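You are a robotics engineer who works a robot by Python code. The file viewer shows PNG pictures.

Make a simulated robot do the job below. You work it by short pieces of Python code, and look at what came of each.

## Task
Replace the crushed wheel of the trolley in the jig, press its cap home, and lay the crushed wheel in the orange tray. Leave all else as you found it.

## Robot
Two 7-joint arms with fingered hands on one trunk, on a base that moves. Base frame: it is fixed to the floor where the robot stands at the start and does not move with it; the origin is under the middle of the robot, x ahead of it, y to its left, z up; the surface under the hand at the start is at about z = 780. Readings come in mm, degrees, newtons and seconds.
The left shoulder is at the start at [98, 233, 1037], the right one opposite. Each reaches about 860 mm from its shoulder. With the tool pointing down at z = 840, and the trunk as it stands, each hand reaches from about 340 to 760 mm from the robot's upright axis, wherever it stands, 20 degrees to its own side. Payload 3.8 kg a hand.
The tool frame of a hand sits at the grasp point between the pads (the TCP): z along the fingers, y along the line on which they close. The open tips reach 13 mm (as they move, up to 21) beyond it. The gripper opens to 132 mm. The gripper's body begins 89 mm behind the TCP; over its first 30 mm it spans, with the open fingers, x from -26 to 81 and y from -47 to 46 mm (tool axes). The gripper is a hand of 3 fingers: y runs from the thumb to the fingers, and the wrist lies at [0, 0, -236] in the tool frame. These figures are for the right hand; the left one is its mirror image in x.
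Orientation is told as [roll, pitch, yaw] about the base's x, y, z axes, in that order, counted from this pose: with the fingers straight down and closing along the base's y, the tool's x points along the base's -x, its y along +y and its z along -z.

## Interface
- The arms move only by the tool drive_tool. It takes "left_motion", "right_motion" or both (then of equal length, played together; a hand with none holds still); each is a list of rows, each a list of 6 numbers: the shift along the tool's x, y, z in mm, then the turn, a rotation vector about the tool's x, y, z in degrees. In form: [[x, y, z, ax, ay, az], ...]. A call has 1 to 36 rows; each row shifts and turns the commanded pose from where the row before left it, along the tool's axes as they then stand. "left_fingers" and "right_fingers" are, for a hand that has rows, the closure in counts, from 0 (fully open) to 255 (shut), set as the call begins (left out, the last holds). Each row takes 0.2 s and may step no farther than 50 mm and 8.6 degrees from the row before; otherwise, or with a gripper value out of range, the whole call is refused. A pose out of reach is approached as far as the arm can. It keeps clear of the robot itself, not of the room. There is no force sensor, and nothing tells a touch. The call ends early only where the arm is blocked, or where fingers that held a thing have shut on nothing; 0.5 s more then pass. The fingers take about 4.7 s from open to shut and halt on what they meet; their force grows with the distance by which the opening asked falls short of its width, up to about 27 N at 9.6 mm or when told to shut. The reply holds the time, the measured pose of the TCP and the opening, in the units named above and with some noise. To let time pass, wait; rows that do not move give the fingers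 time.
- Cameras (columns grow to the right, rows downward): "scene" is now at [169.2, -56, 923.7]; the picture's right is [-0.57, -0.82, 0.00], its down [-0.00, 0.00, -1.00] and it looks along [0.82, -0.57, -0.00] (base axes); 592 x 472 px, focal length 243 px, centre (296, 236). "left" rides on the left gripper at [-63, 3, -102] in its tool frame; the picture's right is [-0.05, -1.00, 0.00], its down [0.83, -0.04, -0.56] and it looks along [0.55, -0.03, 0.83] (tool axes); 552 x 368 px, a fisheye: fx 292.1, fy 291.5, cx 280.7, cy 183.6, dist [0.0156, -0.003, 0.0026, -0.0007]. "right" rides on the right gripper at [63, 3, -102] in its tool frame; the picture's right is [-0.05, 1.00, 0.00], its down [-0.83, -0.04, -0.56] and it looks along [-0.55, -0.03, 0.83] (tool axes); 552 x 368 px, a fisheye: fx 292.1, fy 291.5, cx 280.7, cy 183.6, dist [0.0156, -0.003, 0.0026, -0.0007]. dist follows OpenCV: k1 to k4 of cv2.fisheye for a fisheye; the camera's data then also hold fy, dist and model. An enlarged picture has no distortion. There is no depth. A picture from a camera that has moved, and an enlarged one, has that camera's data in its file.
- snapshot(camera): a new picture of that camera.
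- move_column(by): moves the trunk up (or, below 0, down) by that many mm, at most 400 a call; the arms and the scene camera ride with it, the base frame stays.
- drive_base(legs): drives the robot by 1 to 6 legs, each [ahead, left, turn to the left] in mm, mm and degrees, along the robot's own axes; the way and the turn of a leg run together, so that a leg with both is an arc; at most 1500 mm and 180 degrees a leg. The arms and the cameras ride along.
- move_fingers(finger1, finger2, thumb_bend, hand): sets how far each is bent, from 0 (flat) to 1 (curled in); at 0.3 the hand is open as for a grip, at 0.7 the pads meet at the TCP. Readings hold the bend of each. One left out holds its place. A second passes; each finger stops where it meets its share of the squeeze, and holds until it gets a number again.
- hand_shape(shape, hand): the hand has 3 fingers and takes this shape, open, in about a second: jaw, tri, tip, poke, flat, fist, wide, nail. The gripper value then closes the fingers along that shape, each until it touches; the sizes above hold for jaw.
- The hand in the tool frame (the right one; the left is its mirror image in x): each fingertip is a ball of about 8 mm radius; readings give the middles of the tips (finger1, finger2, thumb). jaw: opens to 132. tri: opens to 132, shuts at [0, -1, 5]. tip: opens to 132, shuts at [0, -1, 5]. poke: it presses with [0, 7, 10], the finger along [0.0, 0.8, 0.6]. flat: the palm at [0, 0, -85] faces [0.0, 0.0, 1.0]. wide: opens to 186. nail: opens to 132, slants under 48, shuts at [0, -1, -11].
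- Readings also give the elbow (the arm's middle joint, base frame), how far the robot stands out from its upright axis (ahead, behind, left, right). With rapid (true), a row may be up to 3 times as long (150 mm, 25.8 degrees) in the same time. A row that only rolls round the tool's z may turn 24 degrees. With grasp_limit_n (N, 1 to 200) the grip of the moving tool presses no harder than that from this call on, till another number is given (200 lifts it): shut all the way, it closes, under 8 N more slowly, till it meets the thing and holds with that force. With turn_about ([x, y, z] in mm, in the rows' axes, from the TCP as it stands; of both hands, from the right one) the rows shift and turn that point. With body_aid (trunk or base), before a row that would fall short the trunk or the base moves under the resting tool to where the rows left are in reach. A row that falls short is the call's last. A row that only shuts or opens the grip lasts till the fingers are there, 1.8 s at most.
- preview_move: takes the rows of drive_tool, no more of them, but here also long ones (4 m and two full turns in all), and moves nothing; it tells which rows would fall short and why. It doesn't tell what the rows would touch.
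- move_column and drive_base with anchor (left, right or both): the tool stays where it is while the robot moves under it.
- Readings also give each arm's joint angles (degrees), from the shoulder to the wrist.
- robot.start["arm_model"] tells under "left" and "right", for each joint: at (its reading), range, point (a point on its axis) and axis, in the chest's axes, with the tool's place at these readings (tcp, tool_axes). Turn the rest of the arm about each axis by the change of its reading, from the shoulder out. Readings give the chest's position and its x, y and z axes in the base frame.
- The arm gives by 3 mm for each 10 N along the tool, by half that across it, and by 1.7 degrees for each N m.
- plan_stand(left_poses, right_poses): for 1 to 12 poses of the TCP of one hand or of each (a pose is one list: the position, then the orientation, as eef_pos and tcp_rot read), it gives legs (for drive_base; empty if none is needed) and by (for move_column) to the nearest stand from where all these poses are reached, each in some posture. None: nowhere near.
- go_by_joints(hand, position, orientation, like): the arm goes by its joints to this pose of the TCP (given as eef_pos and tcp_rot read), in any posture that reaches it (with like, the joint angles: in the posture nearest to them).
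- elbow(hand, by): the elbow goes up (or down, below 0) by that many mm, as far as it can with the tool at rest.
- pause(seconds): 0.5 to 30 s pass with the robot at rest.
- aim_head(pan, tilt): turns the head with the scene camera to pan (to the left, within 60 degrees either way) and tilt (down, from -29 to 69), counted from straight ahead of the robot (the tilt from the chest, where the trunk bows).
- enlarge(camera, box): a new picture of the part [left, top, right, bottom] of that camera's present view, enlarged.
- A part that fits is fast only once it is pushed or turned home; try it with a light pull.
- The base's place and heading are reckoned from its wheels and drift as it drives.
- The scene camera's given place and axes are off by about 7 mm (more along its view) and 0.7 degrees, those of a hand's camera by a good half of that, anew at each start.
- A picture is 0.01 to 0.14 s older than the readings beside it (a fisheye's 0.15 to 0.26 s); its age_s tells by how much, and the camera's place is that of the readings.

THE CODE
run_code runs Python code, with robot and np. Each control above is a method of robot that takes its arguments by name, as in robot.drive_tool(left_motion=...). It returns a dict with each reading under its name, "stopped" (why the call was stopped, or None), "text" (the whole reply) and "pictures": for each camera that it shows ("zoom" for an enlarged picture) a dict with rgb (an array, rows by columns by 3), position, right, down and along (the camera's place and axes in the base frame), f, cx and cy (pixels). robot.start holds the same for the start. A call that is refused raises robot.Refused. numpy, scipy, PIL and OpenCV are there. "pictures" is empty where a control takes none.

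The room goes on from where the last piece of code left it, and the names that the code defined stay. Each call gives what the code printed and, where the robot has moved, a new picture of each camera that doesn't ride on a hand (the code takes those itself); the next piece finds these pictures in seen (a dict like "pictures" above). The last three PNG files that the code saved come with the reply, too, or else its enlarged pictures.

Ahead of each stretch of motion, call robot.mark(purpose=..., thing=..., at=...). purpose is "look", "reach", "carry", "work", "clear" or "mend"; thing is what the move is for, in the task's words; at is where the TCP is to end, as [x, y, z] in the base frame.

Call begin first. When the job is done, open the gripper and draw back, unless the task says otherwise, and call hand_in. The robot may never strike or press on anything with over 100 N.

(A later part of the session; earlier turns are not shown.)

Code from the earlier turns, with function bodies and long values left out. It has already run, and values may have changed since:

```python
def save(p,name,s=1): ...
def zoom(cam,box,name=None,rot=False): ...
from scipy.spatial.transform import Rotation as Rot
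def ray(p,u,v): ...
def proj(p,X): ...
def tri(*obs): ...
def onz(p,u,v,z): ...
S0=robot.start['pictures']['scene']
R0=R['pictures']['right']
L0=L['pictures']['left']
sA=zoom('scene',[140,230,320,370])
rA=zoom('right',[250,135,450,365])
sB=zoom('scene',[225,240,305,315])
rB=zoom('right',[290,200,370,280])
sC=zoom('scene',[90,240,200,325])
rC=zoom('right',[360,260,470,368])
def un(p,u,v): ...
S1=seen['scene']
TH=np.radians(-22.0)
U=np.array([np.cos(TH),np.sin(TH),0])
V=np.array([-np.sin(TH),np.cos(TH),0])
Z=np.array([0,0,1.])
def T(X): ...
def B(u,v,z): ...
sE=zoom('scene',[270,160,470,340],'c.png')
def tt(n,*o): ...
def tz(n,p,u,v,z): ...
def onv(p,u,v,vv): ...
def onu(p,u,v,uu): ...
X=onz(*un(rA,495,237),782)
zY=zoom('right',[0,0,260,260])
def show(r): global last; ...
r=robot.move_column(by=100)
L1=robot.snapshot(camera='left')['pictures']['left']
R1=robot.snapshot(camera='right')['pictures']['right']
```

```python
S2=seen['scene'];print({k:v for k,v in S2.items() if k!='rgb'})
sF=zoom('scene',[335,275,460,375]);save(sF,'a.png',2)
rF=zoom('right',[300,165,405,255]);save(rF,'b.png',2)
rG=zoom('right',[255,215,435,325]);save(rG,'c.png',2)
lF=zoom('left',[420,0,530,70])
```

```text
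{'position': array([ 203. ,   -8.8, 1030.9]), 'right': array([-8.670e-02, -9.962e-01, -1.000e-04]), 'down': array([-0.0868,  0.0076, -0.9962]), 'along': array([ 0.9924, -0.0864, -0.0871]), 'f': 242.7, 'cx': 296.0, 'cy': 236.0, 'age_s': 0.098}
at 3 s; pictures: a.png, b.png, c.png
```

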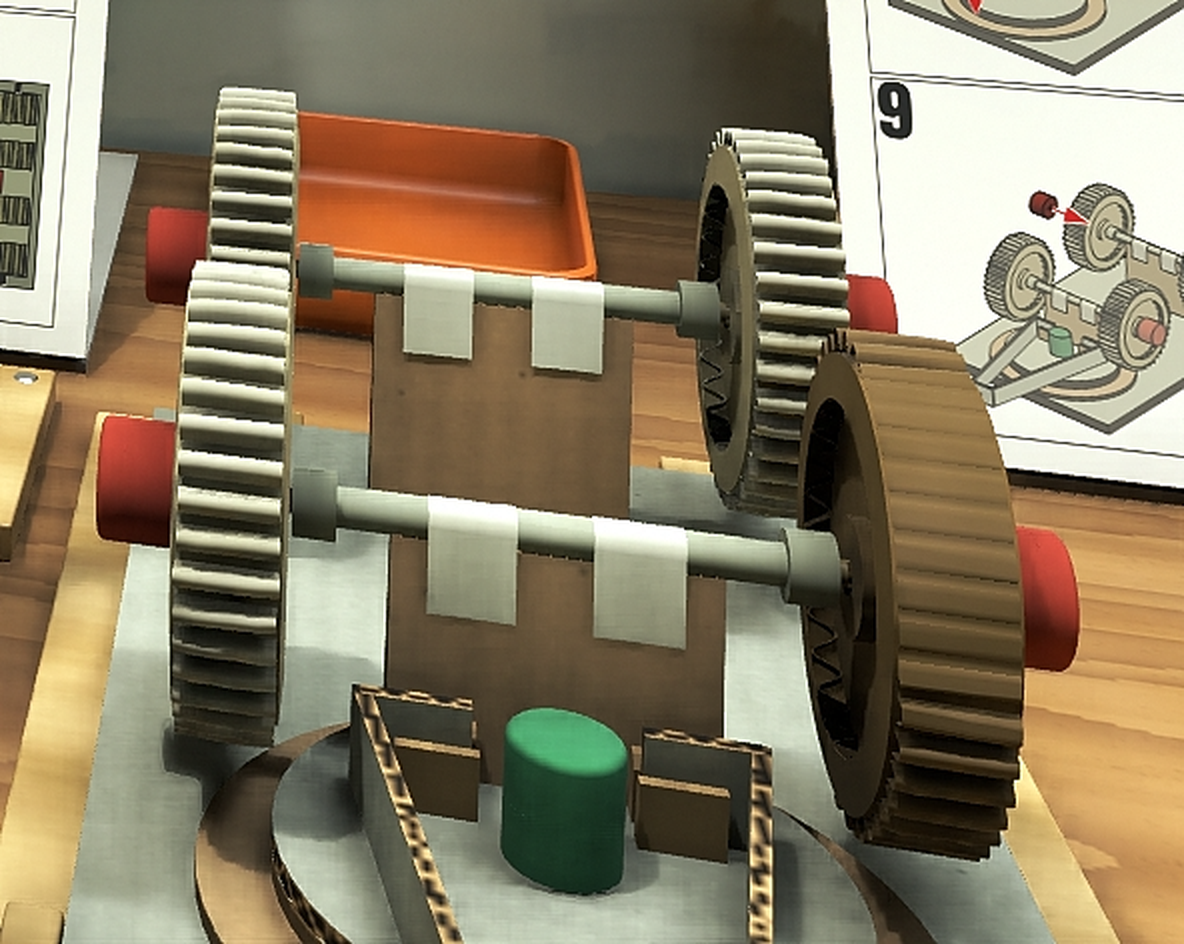

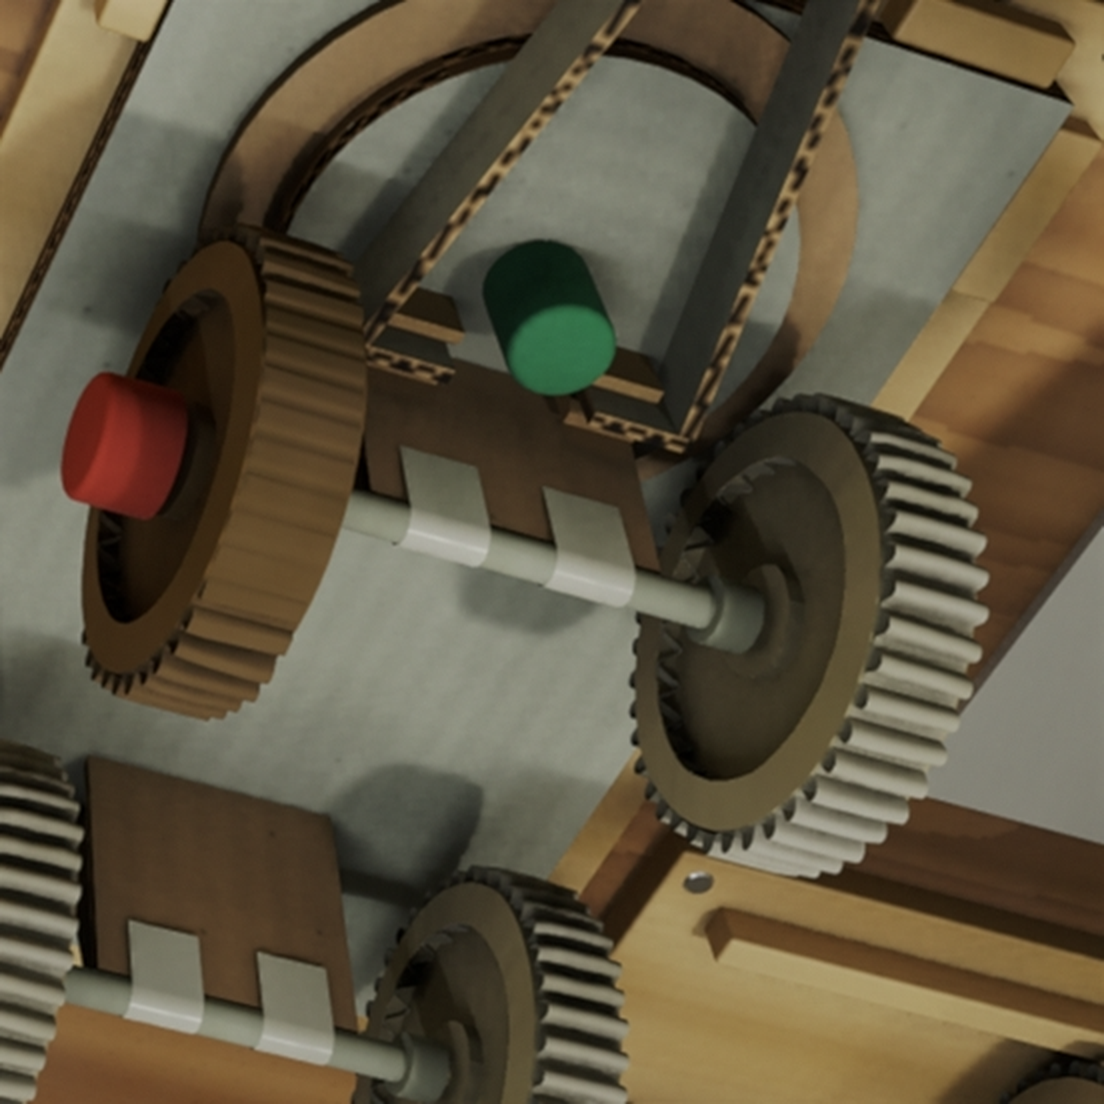

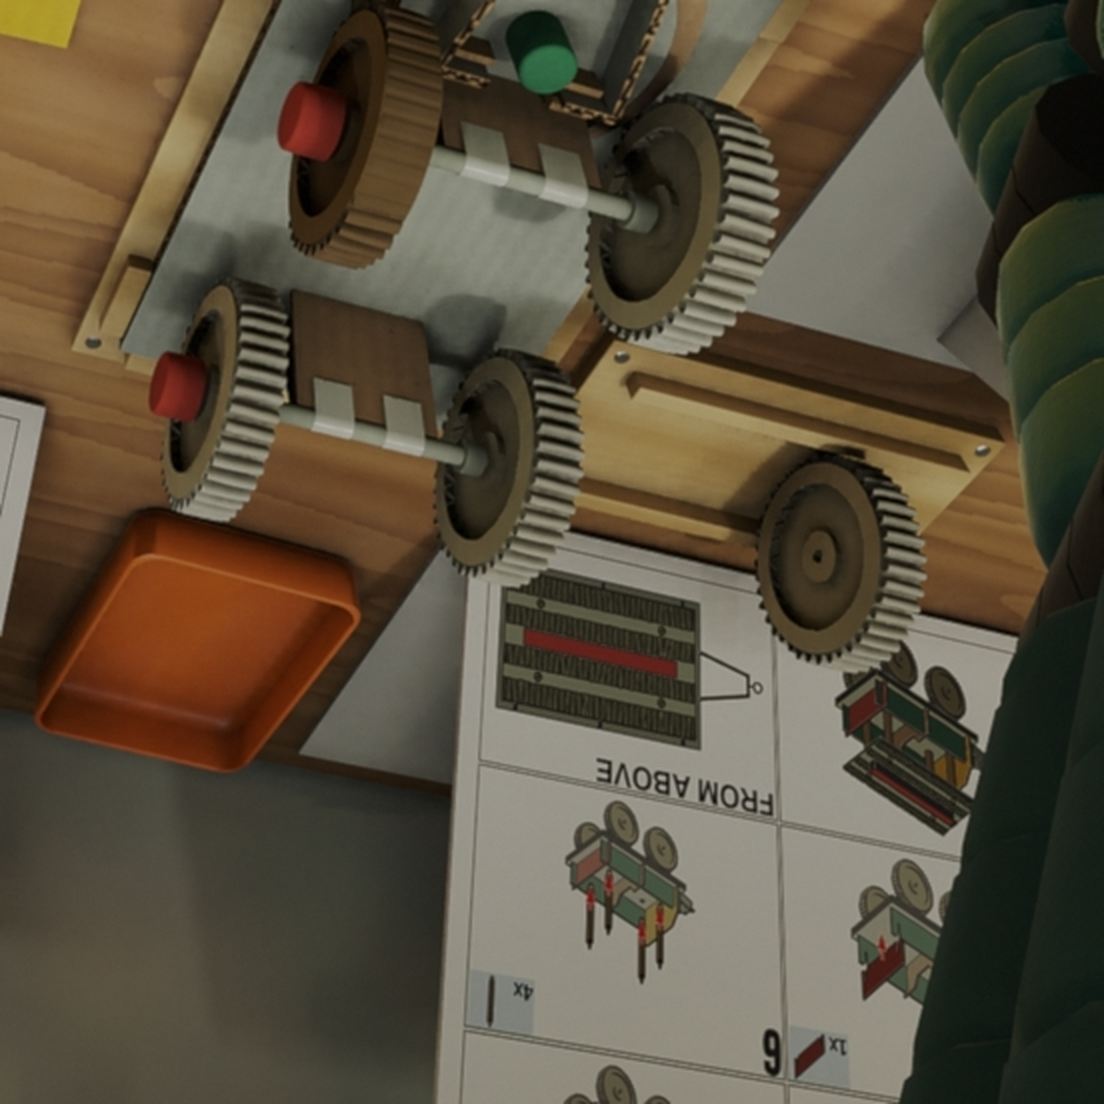

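```python
def h(p,u,v): return (p,(u+.5)/2-.5,(v+.5)/2-.5)
tt('cap end',(sB,371,248),un(rB,394,257),h(rF,92,437))
tt('green',(sA,299,228),un(rA,275,355),h(rF,560,349),h(sF,566,741))
tt('collar L inner',h(sF,336,503),h(rF,712,612),(sA,225,177))
tt('collar R inner',h(sF,789,565),(sB,223,253),(sE,416,259))
tt('rear collar L inner',h(sF,333,271),h(rG,467,456))
for z in (848,):
    a=onz(*h(sF,340,503),z);b=onz(*h(sF,785,564),z);print('front axle',T(a),T(b),np.degrees(np.arctan2(*(a-b)[[1,0]]))-90)
    a=onz(*h(sF,335,271),z);b=onz(*h(sF,679,308),z);print('rear axle',T(a),T(b),np.degrees(np.arctan2(*(a-b)[[1,0]]))-90)
    a=onz(*h(rF,705,609),z);b=onz(*h(rF,350,512),z);print('front axle',T(a),T(b),np.degrees(np.arctan2(*(a-b)[[1,0]]))-90)
    a=onz(*h(rF,400,1063),z);b=onz(*h(rF,72,985),z);print('rear axle',T(a),T(b),np.degrees(np.arctan2(*(a-b)[[1,0]]))-90)
tt('spare hole',(sC,217,233),un(rC,344,338),h(rG,817,556))
tt('tray far R',h(sF,568,140),h(rG,38,720),un(rA,497,117))
tt('tray near R',h(sF,594,274),h(rG,135,555))
for uv in [(135,555),(358,610),(238,768),(38,720)]: tz('tray rim',*h(rG,*uv),812)
tz('tray bottom',*h(rG,150,509),781)
for uv in [(622,357),(982,451)]: tz('rack screws',*h(rG,*uv),786)
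tt('drawbar ring',(R0,251/2,274/2),(R1,321/2,211/2),(S0,431,271))
tt('other far corner',(R0,137/2,367/2),(R1,218/2,292/2),(S0,434,255))
for n,uv in dict(pelvis=(548,538),knee=(487,293),thigh=(480,450)).items(): print(n,[onz(*h(L1,*uv),z) for z in (400,500,600,700,780,850)])
```

```text
cap end [592.6 -47.8 847.6] [0.8, 1.5, 1.8]
green [564.2  27.5 826.3] [1.4, 1.9, 1.8, 1.3]
collar L inner [593.4  64.1 847.3] [1.6, 1.7, 0.8]
collar R inner [589.5  -7.4 847.6] [0.7, 1.4, 0.8]
rear collar L inner [712.4  65.9 846.2] [2.3, 2.3]
front axle [588.6  63.  848. ] [587.5  -6.  848. ] -22.84976207164918
rear axle [702.3  63.9 848. ] [701.1  -5.  848. ] -22.958586748077508
front axle [594.   64.1 848. ] [594.7  -1.  848. ] -21.441885639949803
rear axle [712.9  64.9 848. ] [713.4  -2.1 848. ] -21.54725743212741
spare hole [737.3 233.6 827.9] [0.8, 2.5, 2.4]
tray far R [991.7  -9.7 798.2] [1.5, 1.4, 0.2]
tray near R [864.3  -5.4 797.6] [1.1, 1.1]
tray rim [847.5 -10.5 812. ]
tray rim [851.   90.3 812. ]
tray rim [978.6  85.  812. ]
tray rim [972.2 -14.2 812. ]
tray bottom [855.   -1.3 781. ]
rack screws [703.  141.4 786. ]
rack screws [702.6 307.8 786. ]
drawbar ring [ 504.4 -285.2  866.2] [2.9, 1.4, 3.3]
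other far corner [ 572.  -349.3  885.2] [3.0, 2.1, 1.0]
pelvis [array([-431.1,  -11.6,  400. ]), array([-309.7,   -9.1,  500. ]), array([-188.2,   -6.6,  600. ]), array([-66.8,  -4. , 700. ]), array([ 30.4,  -2. , 780. ]), array([ 1.154e+02, -3.000e-01,  8.500e+02])]
knee [array([114.4,  98.2, 400. ]), array([164.8,  86.4, 500. ]), array([215.1,  74.6, 600. ]), array([265.5,  62.8, 700. ]), array([305.8,  53.4, 780. ]), array([341.1,  45.1, 850. ])]
thigh [array([-195.2,  117.4,  400. ]), array([-104.5,  103.1,  500. ]), array([-13.8,  88.8, 600. ]), array([ 76.9,  74.5, 700. ]), array([149.5,  63.1, 780. ]), array([213. ,  53.1, 850. ])]
at 3 s; pictures: none, as the robot has not moved
```

```python
from scipy.optimize import least_squares
AM=robot.start['arm_model']
R00=np.diag([-1.,1,-1])
def rot2R(rpy): return Rot.from_euler('xyz',rpy,degrees=True).as_matrix()@R00
def R2rot(R): return Rot.from_matrix(R@R00.T).as_euler('xyz',degrees=True)
def rv(axis,deg): return Rot.from_rotvec(np.array(axis,float)/np.linalg.norm(axis)*np.radians(deg)).as_matrix()
def fk(hand,q,cp,cR):
    m=AM[hand];R=np.eye(3);t=np.zeros(3);pts=[]
    for i in range(7):
        p=np.array(m['point'][i]);pts.append(R@p+t)
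        Ri=rv(m['axis'][i],q[i]-m['at'][i]);t=t+R@(p-Ri@p);R=R@Ri
    return cR@(R@np.array(m['tcp'])+t)+cp, cR@R@np.array(m['tool_axes']).T,[cR@p+cp for p in pts]
def chest(r): return np.array(r['chest position']),np.array(r['chest axes']).T
for hd in('left','right'):
    p,Rm,pts=fk(hd,last[hd+'_joint angles'],*chest(last));print(p,R2rot(Rm),last[hd+'_eef_pos'],pts[3],last[hd+'_elbow'])
def ik(hand,P,Rt,cp,cR,q0,ez=None):
    rg=np.array(AM[hand]['range'])
    def f(q):
        p,Rm,pts=fk(hand,q,cp,cR)
        return np.r_[p-P,200*Rot.from_matrix(Rm@Rt.T).as_rotvec(),0.002*(q-q0),0 if ez is None else 0.03*(pts[3][2]-ez)]
    s=least_squares(f,np.clip(q0,rg[:,0]+2.1,rg[:,1]-2.1),bounds=(rg[:,0]+2,rg[:,1]-2))
    return s.x,np.linalg.norm(s.fun[:6]),fk(hand,s.x,cp,cR)[2]
RT=rv(Z,-22)
Rdown=RT@R00
def Rcap(t):
    z=V*np.cos(np.radians(t))-Z*np.sin(np.radians(t));y=U;return np.stack([np.cross(y,z),y,z],1)
cp0,cR0=chest(last)
for ub,vb in[(160,0),(160,-50)]:
    cp=RT@cp0+B(ub,vb,0);cR=RT@cR0
    print('stand',ub,vb)
    for n,hd,P,Rt in[('cap','right',B(592,-45,848),Rcap(15)),('cap aside','right',B(592,-160,930),Rcap(30)),
        ('wheel','left',B(592,-25,872),Rdown),('wheel off','left',B(592,-70,872),Rdown),('spare','left',B(737,243,852),Rdown),('spare up','left',B(737,243,980),Rdown),
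        ('tray+90','left',B(890,39,825),rv(V,-50)@rv(Z,90)@Rdown),('tray-90','left',B(890,39,825),rv(V,-50)@rv(Z,-90)@Rdown)]:
        for ez in(1050,1130,1210):
            q,e,pts=ik(hd,P,Rt,cp,cR,np.array(last[hd+'_joint angles']),ez)
            print(' ',n,q.round(0),round(e,1),T(pts[3]))
```

```text
[ 440.5558627     4.34792826 1065.22493188] [-0.00633742  0.06717025  0.0007961 ] [439.9, 3.0, 1064.8] [ 379.83726637  285.21109747 1218.77697587] [380.4, 285.9, 1216.5]
[ 322.76274168 -298.47495051 1104.99780106] [-0.00924228  0.10520025  0.06645201] [322.4, -298.9, 1104.0] [  67.21133384 -450.53054211 1368.77941338] [66.8, -450.1, 1372.9]
stand 160 0
  cap [-64. 145.  49. 113.  46.  31. 117.] 64.5 [ 428.1 -446.5 1206.8]
  cap [-64. 145.  49. 113.  46.  31. 117.] 64.5 [ 428.1 -446.5 1206.8]
  cap [-64. 145.  49. 113.  46.  31. 117.] 64.5 [ 428.1 -446.5 1206.8]
  cap aside [-64. 133.  59. 103.   3.  44. 158.] 0.0 [ 378.9 -489.6 1216.7]
  cap aside [-64. 133.  59. 103.   3.  44. 158.] 0.0 [ 378.9 -489.6 1216.7]
  cap aside [-64. 133.  59. 103.   3.  44. 158.] 0.0 [ 378.8 -489.6 1216.7]
  wheel [  90.   28.  -59.   99. -105.  103.   -5.] 0.0 [ 539.8  263.6 1050. ]
  wheel [105.  34. -77.  99. -92.  86.  -2.] 0.0 [ 551.   270.4 1130. ]
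  wheel [120.  34. -97.  99. -79.  69.  -4.] 0.0 [ 545.4  252.4 1209.9]
  wheel off [  93.   20.  -59.   91. -107.  103.   -5.] 0.0 [ 540.4  218.8 1050.1]
  wheel off [107.  26. -77.  91. -91.  86.  -2.] 0.0 [ 552.8  225.7 1130. ]
  wheel off [122.  27. -97.  92. -76.  69.  -4.] 0.0 [ 544.8  207.3 1209.9]
  spare [  78.   52.  -45.   80. -108.   99.  -51.] 0.0 [ 490.4  407.8 1050.1]
  spare [ 95.  60. -76.  81. -89.  82. -48.] 0.0 [ 497.5  417.1 1130. ]
  spare [ 116.   59. -111.   81.  -69.   64.  -52.] 0.0 [ 505.9  388.8 1209.8]
  spare up [  89.   53.  -39.   79. -103.  113.  -50.] 0.1 [ 507.1  399.3 1105.9]
  spare up [ 93.  57. -48.  79. -96. 107. -49.] 0.0 [ 503.2  408.3 1130.1]
  spare up [112.  64. -82.  80. -77.  90. -50.] 0.0 [ 491.   412.9 1209.9]
  tray+90 [  91.   30.  -78.   70. -152.   59.   81.] 0.0 [ 538.7  273.8 1049.9]
  tray+90 [ 109.   29. -109.   69. -138.   47.  100.] 0.0 [ 552.8  243.2 1129.8]
  tray+90 [ 125.   15. -145.   69. -126.   29.  126.] 0.0 [ 539.9  158.6 1192.8]
  tray-90 [  91.   30.  -78.   70. -152.   59.  -99.] 0.0 [ 538.8  273.7 1050.1]
  tray-90 [ 109.   29. -109.   69. -138.   47.  -80.] 0.0 [ 552.8  243.  1130. ]
  tray-90 [ 125.   15. -145.   69. -126.   29.  -54.] 0.0 [ 539.9  158.6 1192.7]
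stand 160 -50
  cap [-64. 145.  54. 117.  50.  22. 115.] 89.4 [ 429.1 -494.8 1208.7]
  cap [-64. 145.  54. 117.  50.  22. 115.] 89.4 [ 429.1 -494.8 1208.7]
  cap [-64. 145.  54. 117.  50.  22. 115.] 89.4 [ 429.1 -494.8 1208.7]
  cap aside [-64. 138.  61. 106.   4.  37. 160.] 0.0 [ 400.5 -521.9 1215.7]
  cap aside [-64. 138.  61. 106.   4.  37. 160.] 0.0 [ 400.5 -521.9 1215.7]
  cap aside [-64. 138.  61. 106.   4.  37. 160.] 0.0 [ 400.5 -521.9 1215.7]
  wheel [  87.   36.  -57.  106. -103.  103.   -6.] 0.0 [ 531.8  262.1 1050. ]
  wheel [102.  42. -76. 106. -92.  86.  -4.] 0.0 [ 542.   269.1 1130. ]
  wheel [118.  43. -96. 106. -81.  69.  -5.] 0.0 [ 538.8  251.2 1209.9]
  wheel off [  90.   28.  -59.   99. -105.  103.   -5.] 0.0 [ 539.3  218.6 1050. ]
  wheel off [104.  34. -77. 100. -92.  86.  -2.] 0.0 [ 550.5  225.4 1130. ]
  wheel off [120.  35. -97. 100. -79.  69.  -4.] 0.0 [ 545.1  207.3 1209.9]
  spare [  75.   56.  -41.   79. -108.   99.  -57.] 0.0 [ 474.3  380.6 1050.1]
  spare [ 92.  65. -74.  80. -89.  82. -54.] 0.0 [ 480.2  390.5 1130. ]
  spare [ 115.   64. -113.   80.  -68.   64.  -58.] 0.0 [ 491.3  362.5 1209.8]
  spare up [  86.   58.  -36.   78. -103.  113.  -56.] 0.1 [ 491.5  373.5 1106.1]
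  spare up [ 90.  62. -46.  78. -96. 107. -55.] 0.0 [ 486.7  382.1 1130.1]
  spare up [111.  69. -82.  79. -77.  90. -56.] 0.0 [ 474.1  385.5 1209.9]
  tray+90 [  89.   37.  -77.   75. -152.   57.   79.] 0.0 [ 530.4  267.5 1049.9]
  tray+90 [ 106.   37. -107.   75. -142.   47.   99.] 0.0 [ 548.3  239.7 1129.8]
  tray+90 [ 125.   22. -145.   75. -136.   29.  131.] 0.0 [ 545.2  147.  1202.7]
  tray-90 [  89.   37.  -77.   75. -152.   57. -101.] 0.0 [ 530.4  267.5 1050.1]
  tray-90 [ 106.   37. -107.   75. -142.   47.  -81.] 0.0 [ 548.4  239.5 1130. ]
  tray-90 [ 125.   22. -145.   75. -136.   29.  -49.] 0.0 [ 545.1  147.  1202.6]
at 3 s; pictures: none, as the robot has not moved
```

```python
cp=RT@cp0+B(160,0,0);cR=RT@cR0
rng=np.random.default_rng(0);rg=np.array(AM['right']['range'])
for n,P,Rt in[('cap',B(592,-45,848),Rcap(15)),('aside',B(592,-160,930),Rcap(30)),('start',B(482,-299,1104),Rdown)]:
    for ez in (1000,1080,1160,1240):
        sols=[]
        for k in range(12):
            q,e,pts=ik('right',P,Rt,cp,cR,rng.uniform(rg[:,0],rg[:,1]),ez)
            if e<1 and not any(np.abs(q-s).max()<10 for s in sols): sols.append(q);print(n,ez,q.round(0),round(e,1),T(pts[3]),T(pts[5]))
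```

```text
cap 1000 [ 58.  64. -63. 104. -25.  35. 170.] 0.0 [ 404.5 -482.  1012.6] [ 592.  -273.3  909.1]
cap 1000 [  37.   -8.   26.  103. -113.  113. -161.] 0.1 [ 319.6 -187.7  820.4] [ 592.  -273.3  909.2]
cap 1000 [  43.   55.  -39.  103.  -52.   45. -170.] 0.2 [ 366.4 -466.4  944.7] [ 591.9 -273.3  909.4]
cap 1000 [  84.   67.  -99.  104. -162.  -34.  -46.] 0.1 [ 455.3 -464.  1094.4] [ 591.9 -273.3  908.9]
cap 1000 [ 55.  63. -58. 104. 149. -36.  -5.] 0.0 [ 397.2 -481.2 1000. ] [ 592.  -273.3  909.1]
cap 1080 [  84.   67.  -99.  104. -162.  -34.  -46.] 0.0 [ 455.3 -464.  1094.6] [ 592.  -273.3  909.1]
cap 1080 [ 63.  66. -69. 104. 162. -34. -16.] 0.1 [ 413.7 -481.8 1028.2] [ 592.  -273.3  909.2]
cap 1080 [  44.   55.  -39.  103.  -52.   45. -170.] 0.4 [ 366.8 -466.8  945.5] [ 591.9 -273.2  909.7]
cap 1080 [ 79.  68. -92. 104.  10.  33. 140.] 0.0 [ 446.  -470.4 1080.3] [ 592.  -273.3  909.2]
cap 1160 [ 107.   59. -132.  103.   51.   45.  108.] 0.0 [ 501.2 -409.5 1159.4] [ 592.  -273.3  909.2]
cap 1160 [  44.   55.  -39.  103.  -52.   45. -170.] 0.6 [ 367.2 -467.1  946.3] [ 591.8 -273.1  910. ]
cap 1160 [ 107.   59. -132.  103. -129.  -45.  -72.] 0.0 [ 501.  -409.9 1159.1] [ 592.  -273.3  909.1]
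cap 1160 [ 63.  66. -69. 104. 162. -34. -16.] 0.2 [ 413.8 -481.8 1028.5] [ 592.  -273.3  909.4]
cap 1240 [ 63.  66. -69. 104. 162. -34. -16.] 0.3 [ 413.9 -481.9 1028.7] [ 592.  -273.3  909.6]
cap 1240 [ 114.   52. -145.  103. -117.  -54.  -79.] 0.1 [ 520.3 -369.9 1183. ] [ 592.  -273.3  909.2]
cap 1240 [  44.   55.  -40.  103.  -52.   45. -170.] 0.9 [ 367.6 -467.5  947.1] [ 591.8 -273.   910.3]
cap 1240 [ 114.   52. -145.  103.   63.   54.  101.] 0.1 [ 520.3 -370.  1183. ] [ 592.  -273.3  909.3]
aside 1000 [ 132.   80. -145.  111. -162.  -42.  -38.] 0.5 [ 412.2 -473.7 1260.3] [ 592.  -364.9 1047.5]
aside 1000 [ 97.  90. -98. 112. -13.  42. 170.] 0.4 [ 377.2 -519.  1187.6] [ 592.  -364.9 1047.7]
aside 1000 [  38.   67.  -14.  110.  -60.   66. -150.] 0.0 [ 337.9 -515.  1000.2] [ 592.  -364.7 1048.2]
aside 1000 [ 38.  67. -14. 110. 120. -66.  30.] 0.0 [ 338.  -514.9  999.9] [ 592.  -364.7 1048.1]
aside 1000 [ 132.    6.  144.  111.  -87. -113.  -82.] 0.2 [ 526.1 -131.1 1222.7] [ 592.  -364.7 1048. ]
aside 1080 [ 49.  81. -36. 111. 136. -53.  18.] 0.0 [ 347.7 -534.3 1079.7] [ 592.  -364.7 1048.1]
aside 1080 [ 97.  90. -98. 112. -13.  42. 170.] 0.2 [ 377.3 -518.8 1188. ] [ 592.  -364.8 1047.9]
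aside 1080 [  49.   81.  -36.  111.  -44.   53. -162.] 0.0 [ 347.8 -534.4 1080.2] [ 592.  -364.7 1048.2]
aside 1080 [ -50.  138.   39.  104. -162.  -46.  -34.] 0.2 [ 392.9 -466.5 1246.4] [ 592.  -364.8 1047.8]
aside 1080 [ 132.   80. -145.  111. -162.  -42.  -38.] 0.5 [ 412.3 -473.7 1260.3] [ 592.  -364.9 1047.5]
aside 1160 [ 80.  90. -77. 112. 158. -44.  -1.] 0.0 [ 367.5 -527.7 1159.7] [ 592.  -364.7 1048.1]
aside 1160 [ 132.   80. -145.  111. -162.  -42.  -38.] 0.5 [ 412.3 -473.7 1260.3] [ 592.  -364.8 1047.5]
aside 1160 [ 97.  90. -99. 112. -13.  42. 170.] 0.1 [ 377.4 -518.7 1188.4] [ 592.  -364.7 1048.1]
aside 1160 [  61.   86.  -52.  112.  -34.   48. -170.] 0.1 [ 355.8 -534.4 1118. ] [ 591.9 -364.6 1048.3]
aside 1160 [ -50.  138.   39.  104. -162.  -46.  -34.] 0.1 [ 392.9 -466.5 1246.6] [ 592.  -364.8 1048. ]
aside 1160 [132.   6. 144. 111.  93. 113.  98.] 0.1 [ 526.1 -131.2 1222.9] [ 592.  -364.7 1048.1]
aside 1240 [ 88.  90. -88. 112. 162. -42.  -5.] 0.1 [ 372.1 -523.8 1173.8] [ 592.  -364.7 1048.3]
aside 1240 [ 132.   80. -145.  111. -162.  -42.  -38.] 0.5 [ 412.3 -473.7 1260.3] [ 592.  -364.8 1047.6]
aside 1240 [  61.   86.  -52.  112.  -34.   48. -170.] 0.3 [ 355.9 -534.4 1118.6] [ 591.9 -364.5 1048.5]
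aside 1240 [ 124.   85. -134.  111.    8.   41.  151.] 0.0 [ 400.2 -491.  1239.8] [ 592.  -364.7 1048.2]
aside 1240 [-52. 137.  43. 104.  15.  45. 149.] 0.0 [ 389.8 -472.  1240.6] [ 592.  -364.7 1048.2]
aside 1240 [ 132.    7.  145.  111.  -87. -112.  -82.] 0.0 [ 526.1 -134.3 1226.9] [ 592.  -364.7 1048.1]
start 1000 [  85.   95.  -23.  126.  124. -113.  -26.] 0.3 [ 343.8 -529.5 1208.5] [ 481.9 -299.3 1340.2]
start 1000 [-64. 118. 118. 120. -59. 105. 147.] 0.0 [ 305.4 -521.4 1246.8] [ 482.  -299.  1340.3]
start 1000 [132. -16.  78. 128.  59. 113.  -3.] 0.3 [ 472.9  -29.9 1209.4] [ 482.1 -298.7 1340.2]
start 1000 [ -64.  118.  118.  120.  121. -105.  -33.] 0.0 [ 305.4 -521.4 1246.8] [ 482.1 -299.  1340.3]
start 1080 [ -64.  118.  118.  120.  121. -105.  -33.] 0.0 [ 305.4 -521.4 1246.8] [ 482.1 -299.  1340.4]
start 1080 [ 156.  -16.  105.  128. -126.  -94. -170.] 0.6 [ 408.2  -11.1 1303.8] [ 482.5 -298.4 1340.3]
start 1080 [-64. 118. 118. 120. -59. 105. 147.] 0.0 [ 305.4 -521.4 1246.8] [ 482.  -299.  1340.4]
start 1160 [ 85.  95. -23. 126. -56. 113. 154.] 0.1 [ 343.7 -529.4 1209. ] [ 482.  -299.1 1340.3]
start 1160 [132. -16.  78. 128.  59. 113.  -3.] 0.1 [ 472.8  -30.  1209.8] [ 482.1 -298.9 1340.3]
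start 1160 [  85.   95.  -23.  126.  124. -113.  -26.] 0.1 [ 343.8 -529.4 1208.9] [ 482.1 -299.1 1340.3]
start 1160 [-64. 118. 118. 120. -59. 105. 147.] 0.0 [ 305.4 -521.4 1246.8] [ 482.  -299.  1340.4]
start 1240 [-64. 118. 118. 120. -59. 105. 147.] 0.0 [ 305.4 -521.4 1246.8] [ 482.  -299.  1340.4]
start 1240 [ -64.  118.  118.  120.  121. -105.  -33.] 0.0 [ 305.4 -521.4 1246.8] [ 482.1 -299.  1340.4]
start 1240 [140. -17.  86. 128.  58. 107.   1.] 0.0 [ 453.3  -18.8 1240. ] [ 482.1 -299.  1340.4]
at 3 s; pictures: none, as the robot has not moved
```

```python
robot.mark(purpose='reach',thing='trolley in the jig',at=B(600,4,1065).tolist())
r=robot.drive_base(legs=[[157,-30,-21.8]]);show(r)
r=robot.aim_head(pan=-3,tilt=25);show(r)
def snap(c): return robot.snapshot(camera=c)['pictures'][c]
L2=snap('left');R2=snap('right');save(L2,'l.png',2);save(R2,'r.png',2)
```

```text
stopped None t 5.1
left T [5.9800e+02 7.0000e-01 1.0659e+03] rot [-0.1, 0.0, -22.6] w 132.1 elbowT [ 538.1  280.7 1219.3] q [117.5, 39.9, -61.2, 94.5, -76.2, 104.8, -6.4] tips [[-11.9, 74.1, 5.1], [11.5, 74.4, 4.4], [0.1, -74.9, 4.2]]
right T [ 478.  -302.1 1105.7] rot [-0.1, -0.1, -22.6] w 131.8 elbowT [ 218.2 -453.  1369. ] q [33.0, 139.8, 5.9, 122.2, -38.7, 80.4, 124.3] tips [[11.8, 74.5, 4.9], [-11.7, 73.6, 5.0], [0.4, -75.7, 4.6]]
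base [147.5, -61.9, -22.4] chest [166.9, -67.3, 1128.2] [0.8686, -0.3607, -0.3397] head [-5.0, 5.0] trunk [-426.0, 55.0] out [527.0, 280.0, 348.0, 530.0]
stopped None t 6.3
left T [5.9790e+02 7.0000e-01 1.0664e+03] rot [-0.1, 0.0, -22.6] w 132.1 elbowT [ 537.9  278.7 1222.8] q [117.5, 39.9, -61.2, 94.4, -76.1, 104.9, -6.4] tips [[-11.9, 74.1, 5.1], [11.5, 74.4, 4.4], [0.1, -74.9, 4.2]]
right T [ 477.8 -302.1 1106.1] rot [-0.1, -0.1, -22.6] w 131.8 elbowT [ 218.2 -453.  1369. ] q [33.1, 139.8, 5.9, 122.2, -38.7, 80.4, 124.3] tips [[11.8, 74.5, 4.9], [-11.7, 73.6, 5.0], [0.4, -75.7, 4.6]]
base [147.8, -62.1, -22.4] chest [166.8, -67.1, 1128.2] [0.8687, -0.361, -0.3392] head [-3.0, 24.9] trunk [-426.0, 55.0] out [526.0, 280.0, 348.0, 530.0]
at 6 s; pictures: scene, l.png, r.png
```

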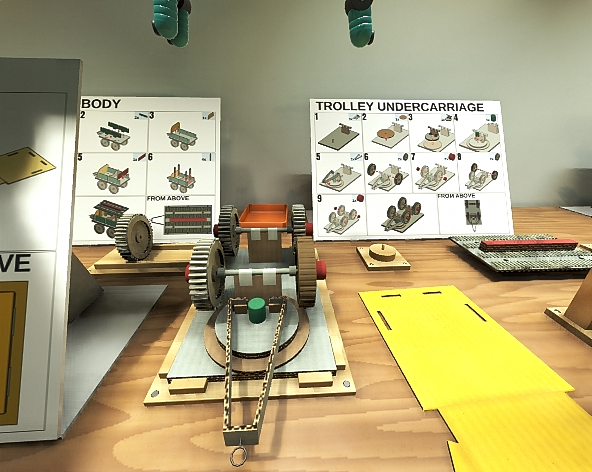

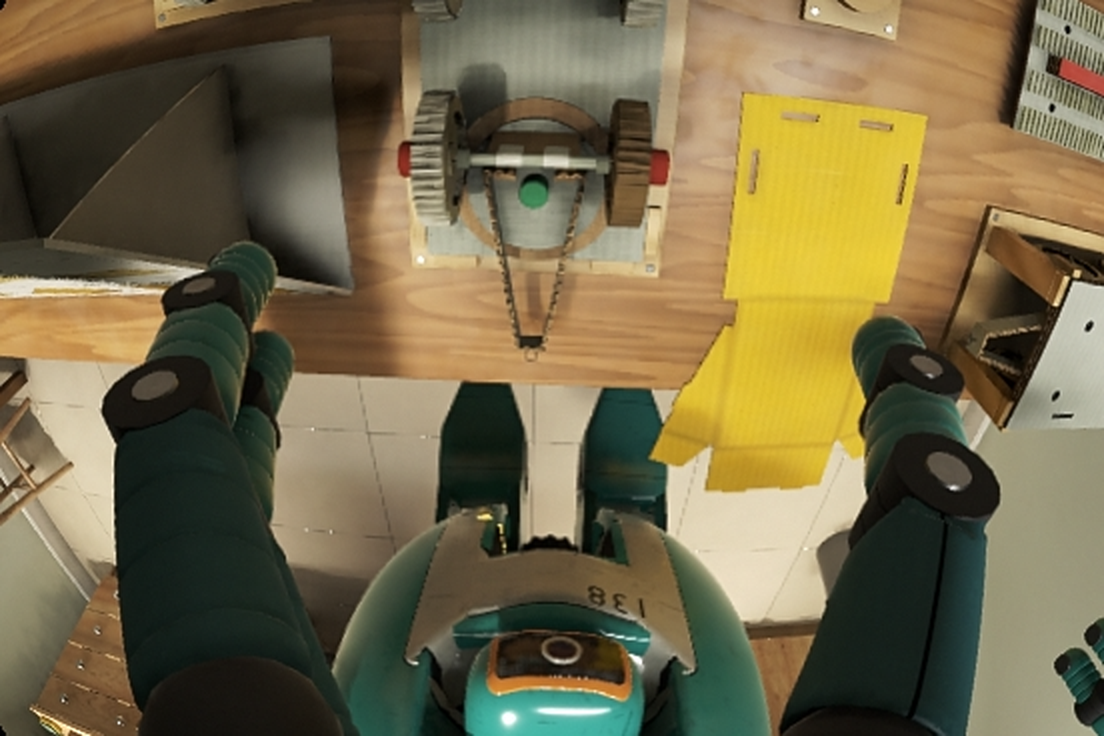

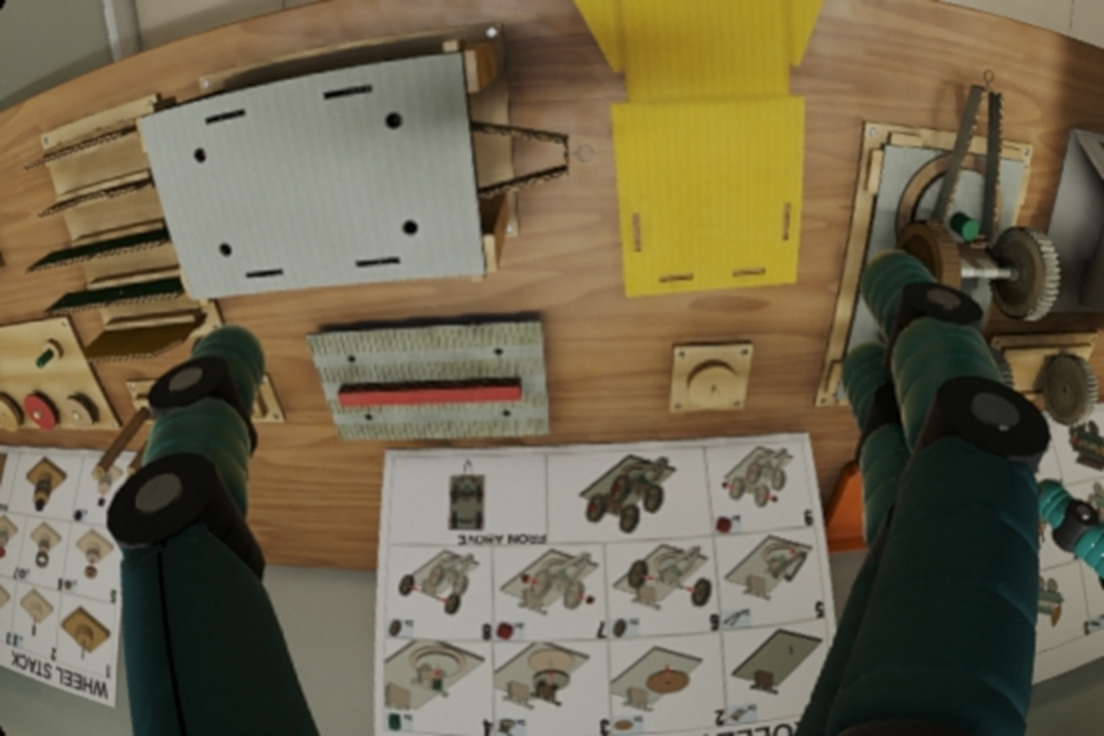

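```python
S3=seen['scene'];print({k:v for k,v in S3.items() if k!='rgb'},T(S3['position']))
sG=zoom('scene',[180,215,335,335]);save(sG,'a.png',2)
lG=zoom('left',[192,30,342,140]);save(lG,'b.png',2)
sH=zoom('scene',[255,232,355,312]);save(sH,'c.png',2)
```

```text
{'position': array([ 331.7, -141.4,  995.8]), 'right': array([-0.4314, -0.9022,  0.    ]), 'down': array([-0.3805,  0.1819, -0.9067]), 'along': array([ 0.818 , -0.3911, -0.4217]), 'f': 242.7, 'cx': 296.0, 'cy': 236.0, 'age_s': 0.085} [360.5  -6.8 995.8]
at 6 s; pictures: a.png, b.png, c.png
```

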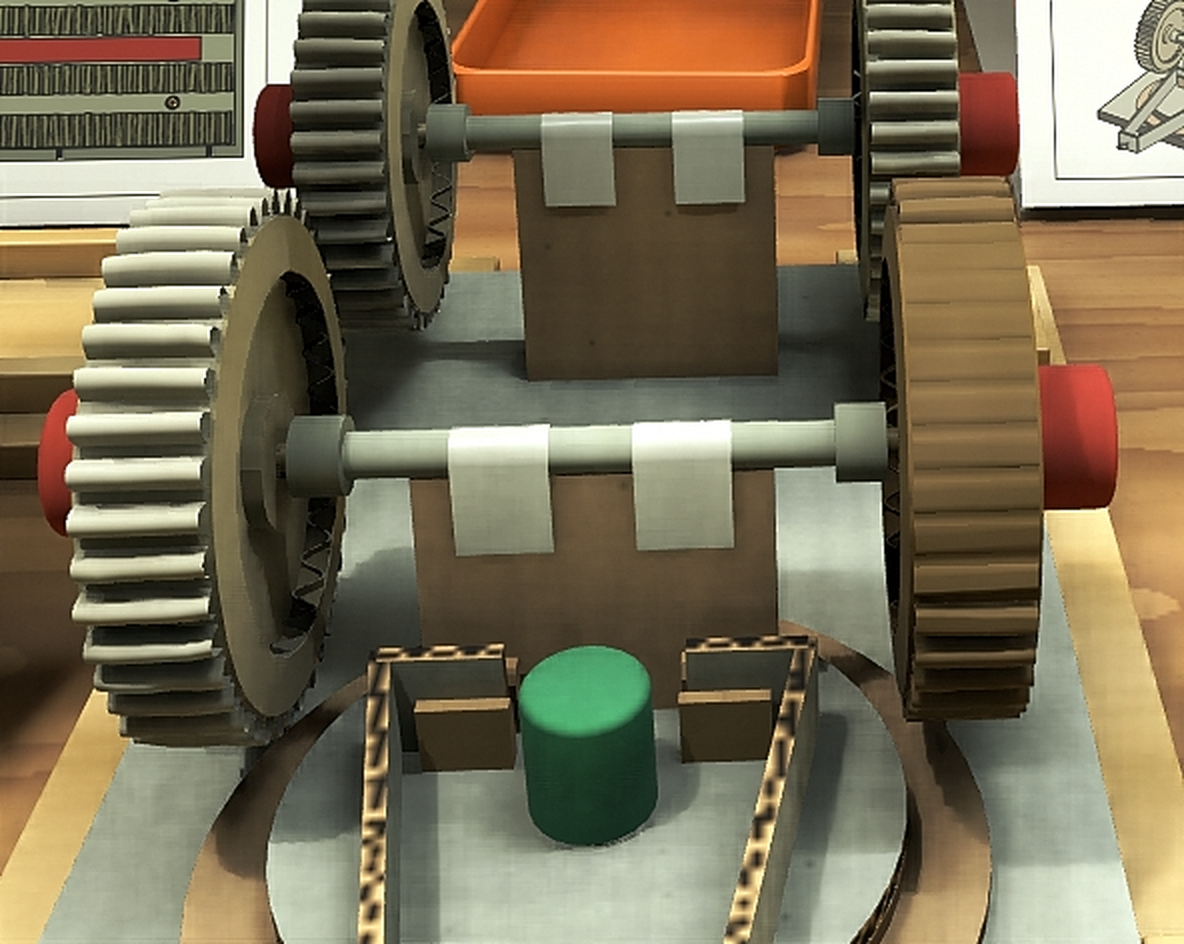

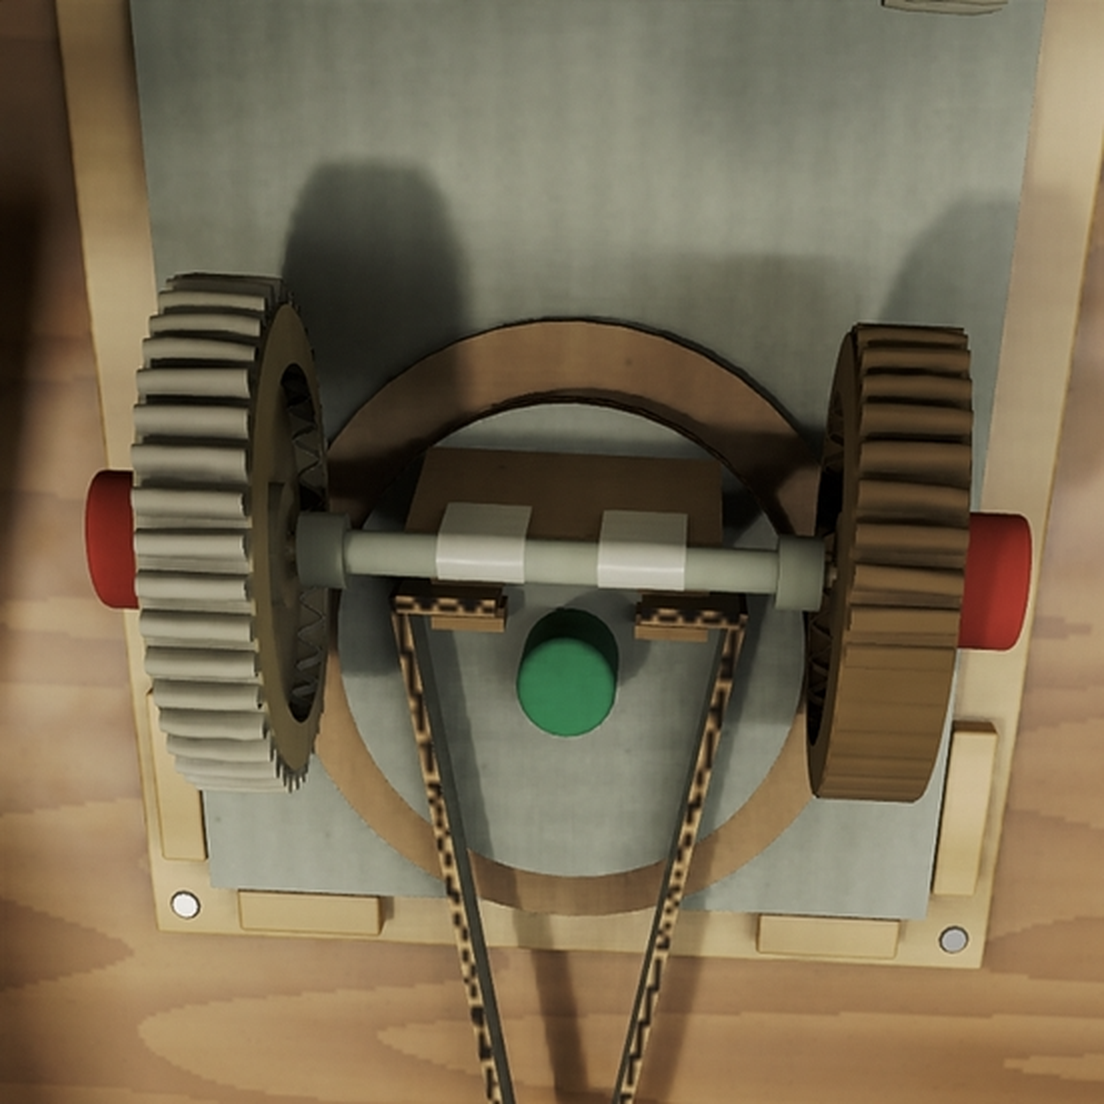

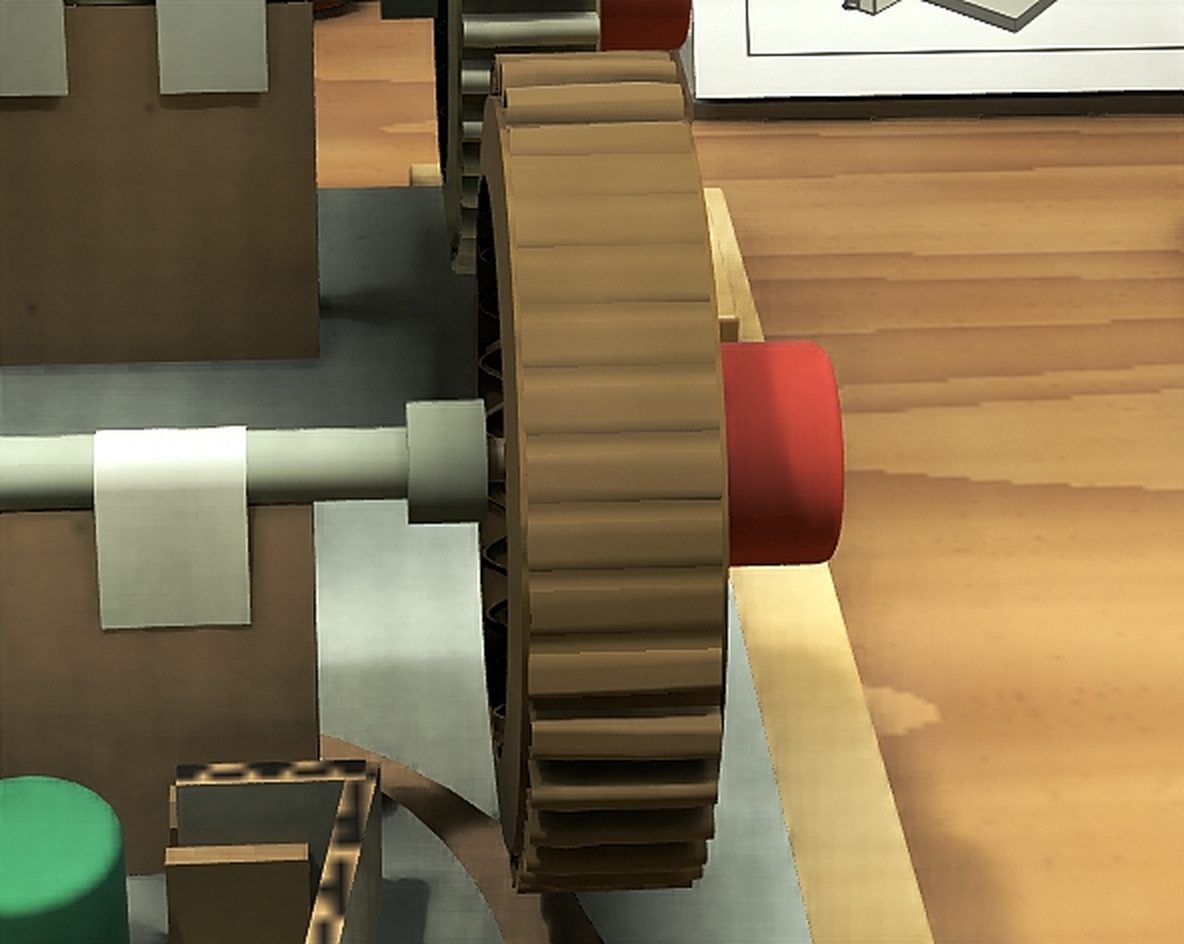

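```python
a=tt('collar L inner',h(sG,345,455),h(lG,346,551))
b=tt('collar R inner',h(sG,836,443),h(lG,779,572))
tt('collar R outer',h(sG,886,441),h(lG,823,574))
c=tt('cap end',h(sG,1113,436),h(lG,1027,582))
d=tt('cap L end',h(sG,51,463),h(lG,96,539))
tt('green',h(sG,585,690),h(lG,566,686),h(R2,967,228))
print('yaw',np.degrees(np.arctan2(*(d-c)[[1,0]]))-90, np.degrees(np.arctan2(*(a-b)[[1,0]]))-90)
def sc(p,X): return (X-p['position'])@p['along']/p['f']/2
print('scale',sc(sH,c),sc(lG,c),'cap d',(566-341)*sc(sH,c),(650-514)*sc(lG,c),'wheel d',(890-52)*sc(sH,c),(801-325)*sc(lG,c),(791-273)*sc(lG,d),'axle',(478-440)*sc(sH,c))
for uv in[(857,525),(968,530),(853,606),(962,610)]: tz('wheel top',*h(lG,*uv),882)
tt('tooth in',h(sH,507,125),h(lG,850,629));tt('tooth out',h(sH,686,120),h(lG,958,633))
tt('screw FR',h(lG,954,940),(S3,346,383.5),h(R2,873,132));tt('screw FL',h(lG,185,905),(S3,154.5,393.5),h(R2,1025,151))
for uv in [(583,152),(567,140),(567,170)]: tz('drawbar',*h(R2,*uv),870)
for uv in [(483,273),(463,52)]: tz('deck',*h(R2,*uv),886)
```

```text
collar L inner [582.4  52.4 851.3] [2.5, 2.5]
collar R inner [582.4 -16.8 850.9] [3.3, 3.3]
collar R outer [582.5 -23.9 851. ] [3.4, 3.4]
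cap end [582.9 -56.8 850.6] [3.7, 3.7]
cap L end [582.3  92.3 851.5] [2.5, 2.5]
green [556.1  17.1 828.4] [4.4, 2.2, 2.5]
yaw -21.779993173053242 -22.001474516290727
scale 0.09262355980727603 0.16264702393449507 cap d 20.84030095663711 22.11999525509133 wheel d 77.61854311849731 77.41998339281965 83.18452483728741 axle 3.5196952726764894
wheel top [596.9 -28.7 882. ]
wheel top [596.9 -44.7 882. ]
wheel top [585.5 -29.2 882. ]
wheel top [585.6 -45.3 882. ]
tooth in [583.  -25.6 885. ] [3.1, 3.1]
tooth out [583.4 -41.4 885. ] [3.3, 3.3]
screw FR [493.6 -64.  789.6] [4.1, 5.3, 1.9]
screw FL [494.1  98.6 791.2] [2.1, 4.0, 2.2]
drawbar [ 491.8 -291.5  870. ]
drawbar [ 484.  -300.2  870. ]
drawbar [ 502.2 -301.3  870. ]
deck [ 558.4 -355.6  886. ]
deck [ 427.2 -351.8  886. ]
at 6 s; pictures: none, as the robot has not moved
```

```python
from scipy.spatial.transform import Slerp
from scipy.interpolate import PchipInterpolator
def pose(hand,r=None):
    r=r or last;return np.array(r[hand+'_eef_pos'],float),rot2R(r[hand+'_tcp_rot'])
def torows(ps):
    rows=[]
    for (p0,R0_),(p1,R1_) in zip(ps[:-1],ps[1:]):
        rows.append(np.r_[R0_.T@(p1-p0),Rot.from_matrix(R0_.T@R1_).as_rotvec(degrees=True)].tolist())
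    return rows
def path(keys,step=25,ang=5,n=None):
    P=np.array([k[0] for k in keys]);Rs=Rot.from_matrix([k[1] for k in keys])
    d=[max(np.linalg.norm(P[i+1]-P[i])/step,np.degrees((Rs[i].inv()*Rs[i+1]).magnitude())/ang,1e-3) for i in range(len(P)-1)]
    s=np.r_[0,np.cumsum(d)];n=n or max(2,int(np.ceil(s[-1])))
    t=np.linspace(0,1,n+1);t=np.clip((0.35*t+0.65*(3*t*t-2*t**3))*s[-1],0,s[-1])
    return list(zip(PchipInterpolator(s,P)(t),Slerp(s,Rs)(t).as_matrix()))
def cnt(w): return int(round(255*(1-w/132)))
pre=(B(581,-105,872),Rcap(19))
ps=path([pose('right'),pre]);rows=torows(ps);print(len(rows))
pv=robot.preview_move(right_motion=rows);print(pv['text'])
cp,cR=chest(last)
qA,e,pts=ik('right',*pre,cp,cR,np.array([100,62,-125,104,40,42,115.]),1190);print(qA.round(),e,T(pts[3]),T(pts[5]))
q0=np.array(last['right_joint angles'])
for t in np.linspace(0,1,11):
    p,Rm,pts=fk('right',q0+(qA-q0)*t,cp,cR);print(T(p),T(pts[5]),T(pts[3]))
```

```text
22
right hand would fall short: row 21, 22 (row 21: joint 1, 2 at its end (1 is at the shoulder); short by 8.0 mm and 2.0 degrees; another posture of the arm reaches the last pose; with body_aid the robot looks for a place from which the rows are in reach)
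right fingertips at the last pose, as now bent (base frame): [[571.0, -334.0, 881.0], [568.0, -341.0, 859.0], [431.0, -283.0, 870.0]]
[ 111.   70. -133.  107.   37.   44.  119.] 1.2137835540600096e-05 [ 456.2 -454.  1190. ] [ 581.  -328.5  948.9]
[ 476.4 -301.5 1104.6] [ 475.8 -301.6 1340.9] [ 218.4 -451.5 1367.2]
[ 477.4 -292.8 1090.9] [ 486.  -362.2 1316.7] [ 213.9 -484.8 1334.9]
[ 485.2 -276.6 1081.2] [ 498.6 -408.  1277.2] [ 219.1 -511.9 1299.5]
[ 498.4 -256.4 1073.8] [ 514.5 -435.4 1227.3] [ 233.8 -531.6 1264. ]
[ 515.4 -233.4 1065.5] [ 532.7 -443.4 1172.6] [ 257.  -543.1 1231.1]
[ 534.  -207.5 1052.9] [ 550.7 -434.1 1118.2] [ 286.9 -546.2 1203.5]
[ 551.6 -178.8 1033.2] [ 565.7 -412.2 1068.3] [ 321.5 -541.1 1183. ]
[ 565.6 -148.8 1004.6] [ 575.5 -384.1 1025.1] [ 358.1 -528.3 1171.1]
[ 574.3 -121.7  966.8] [ 580.1 -356.9  990. ] [ 394.3 -508.9 1168.4]
[ 578.2 -104.5  921.2] [ 580.9 -336.9  964.1] [ 427.7 -483.7 1174.8]
[ 581. -105.  872.] [ 581.  -328.5  948.9] [ 456.2 -454.  1190. ]
at 6 s; pictures: scene
```

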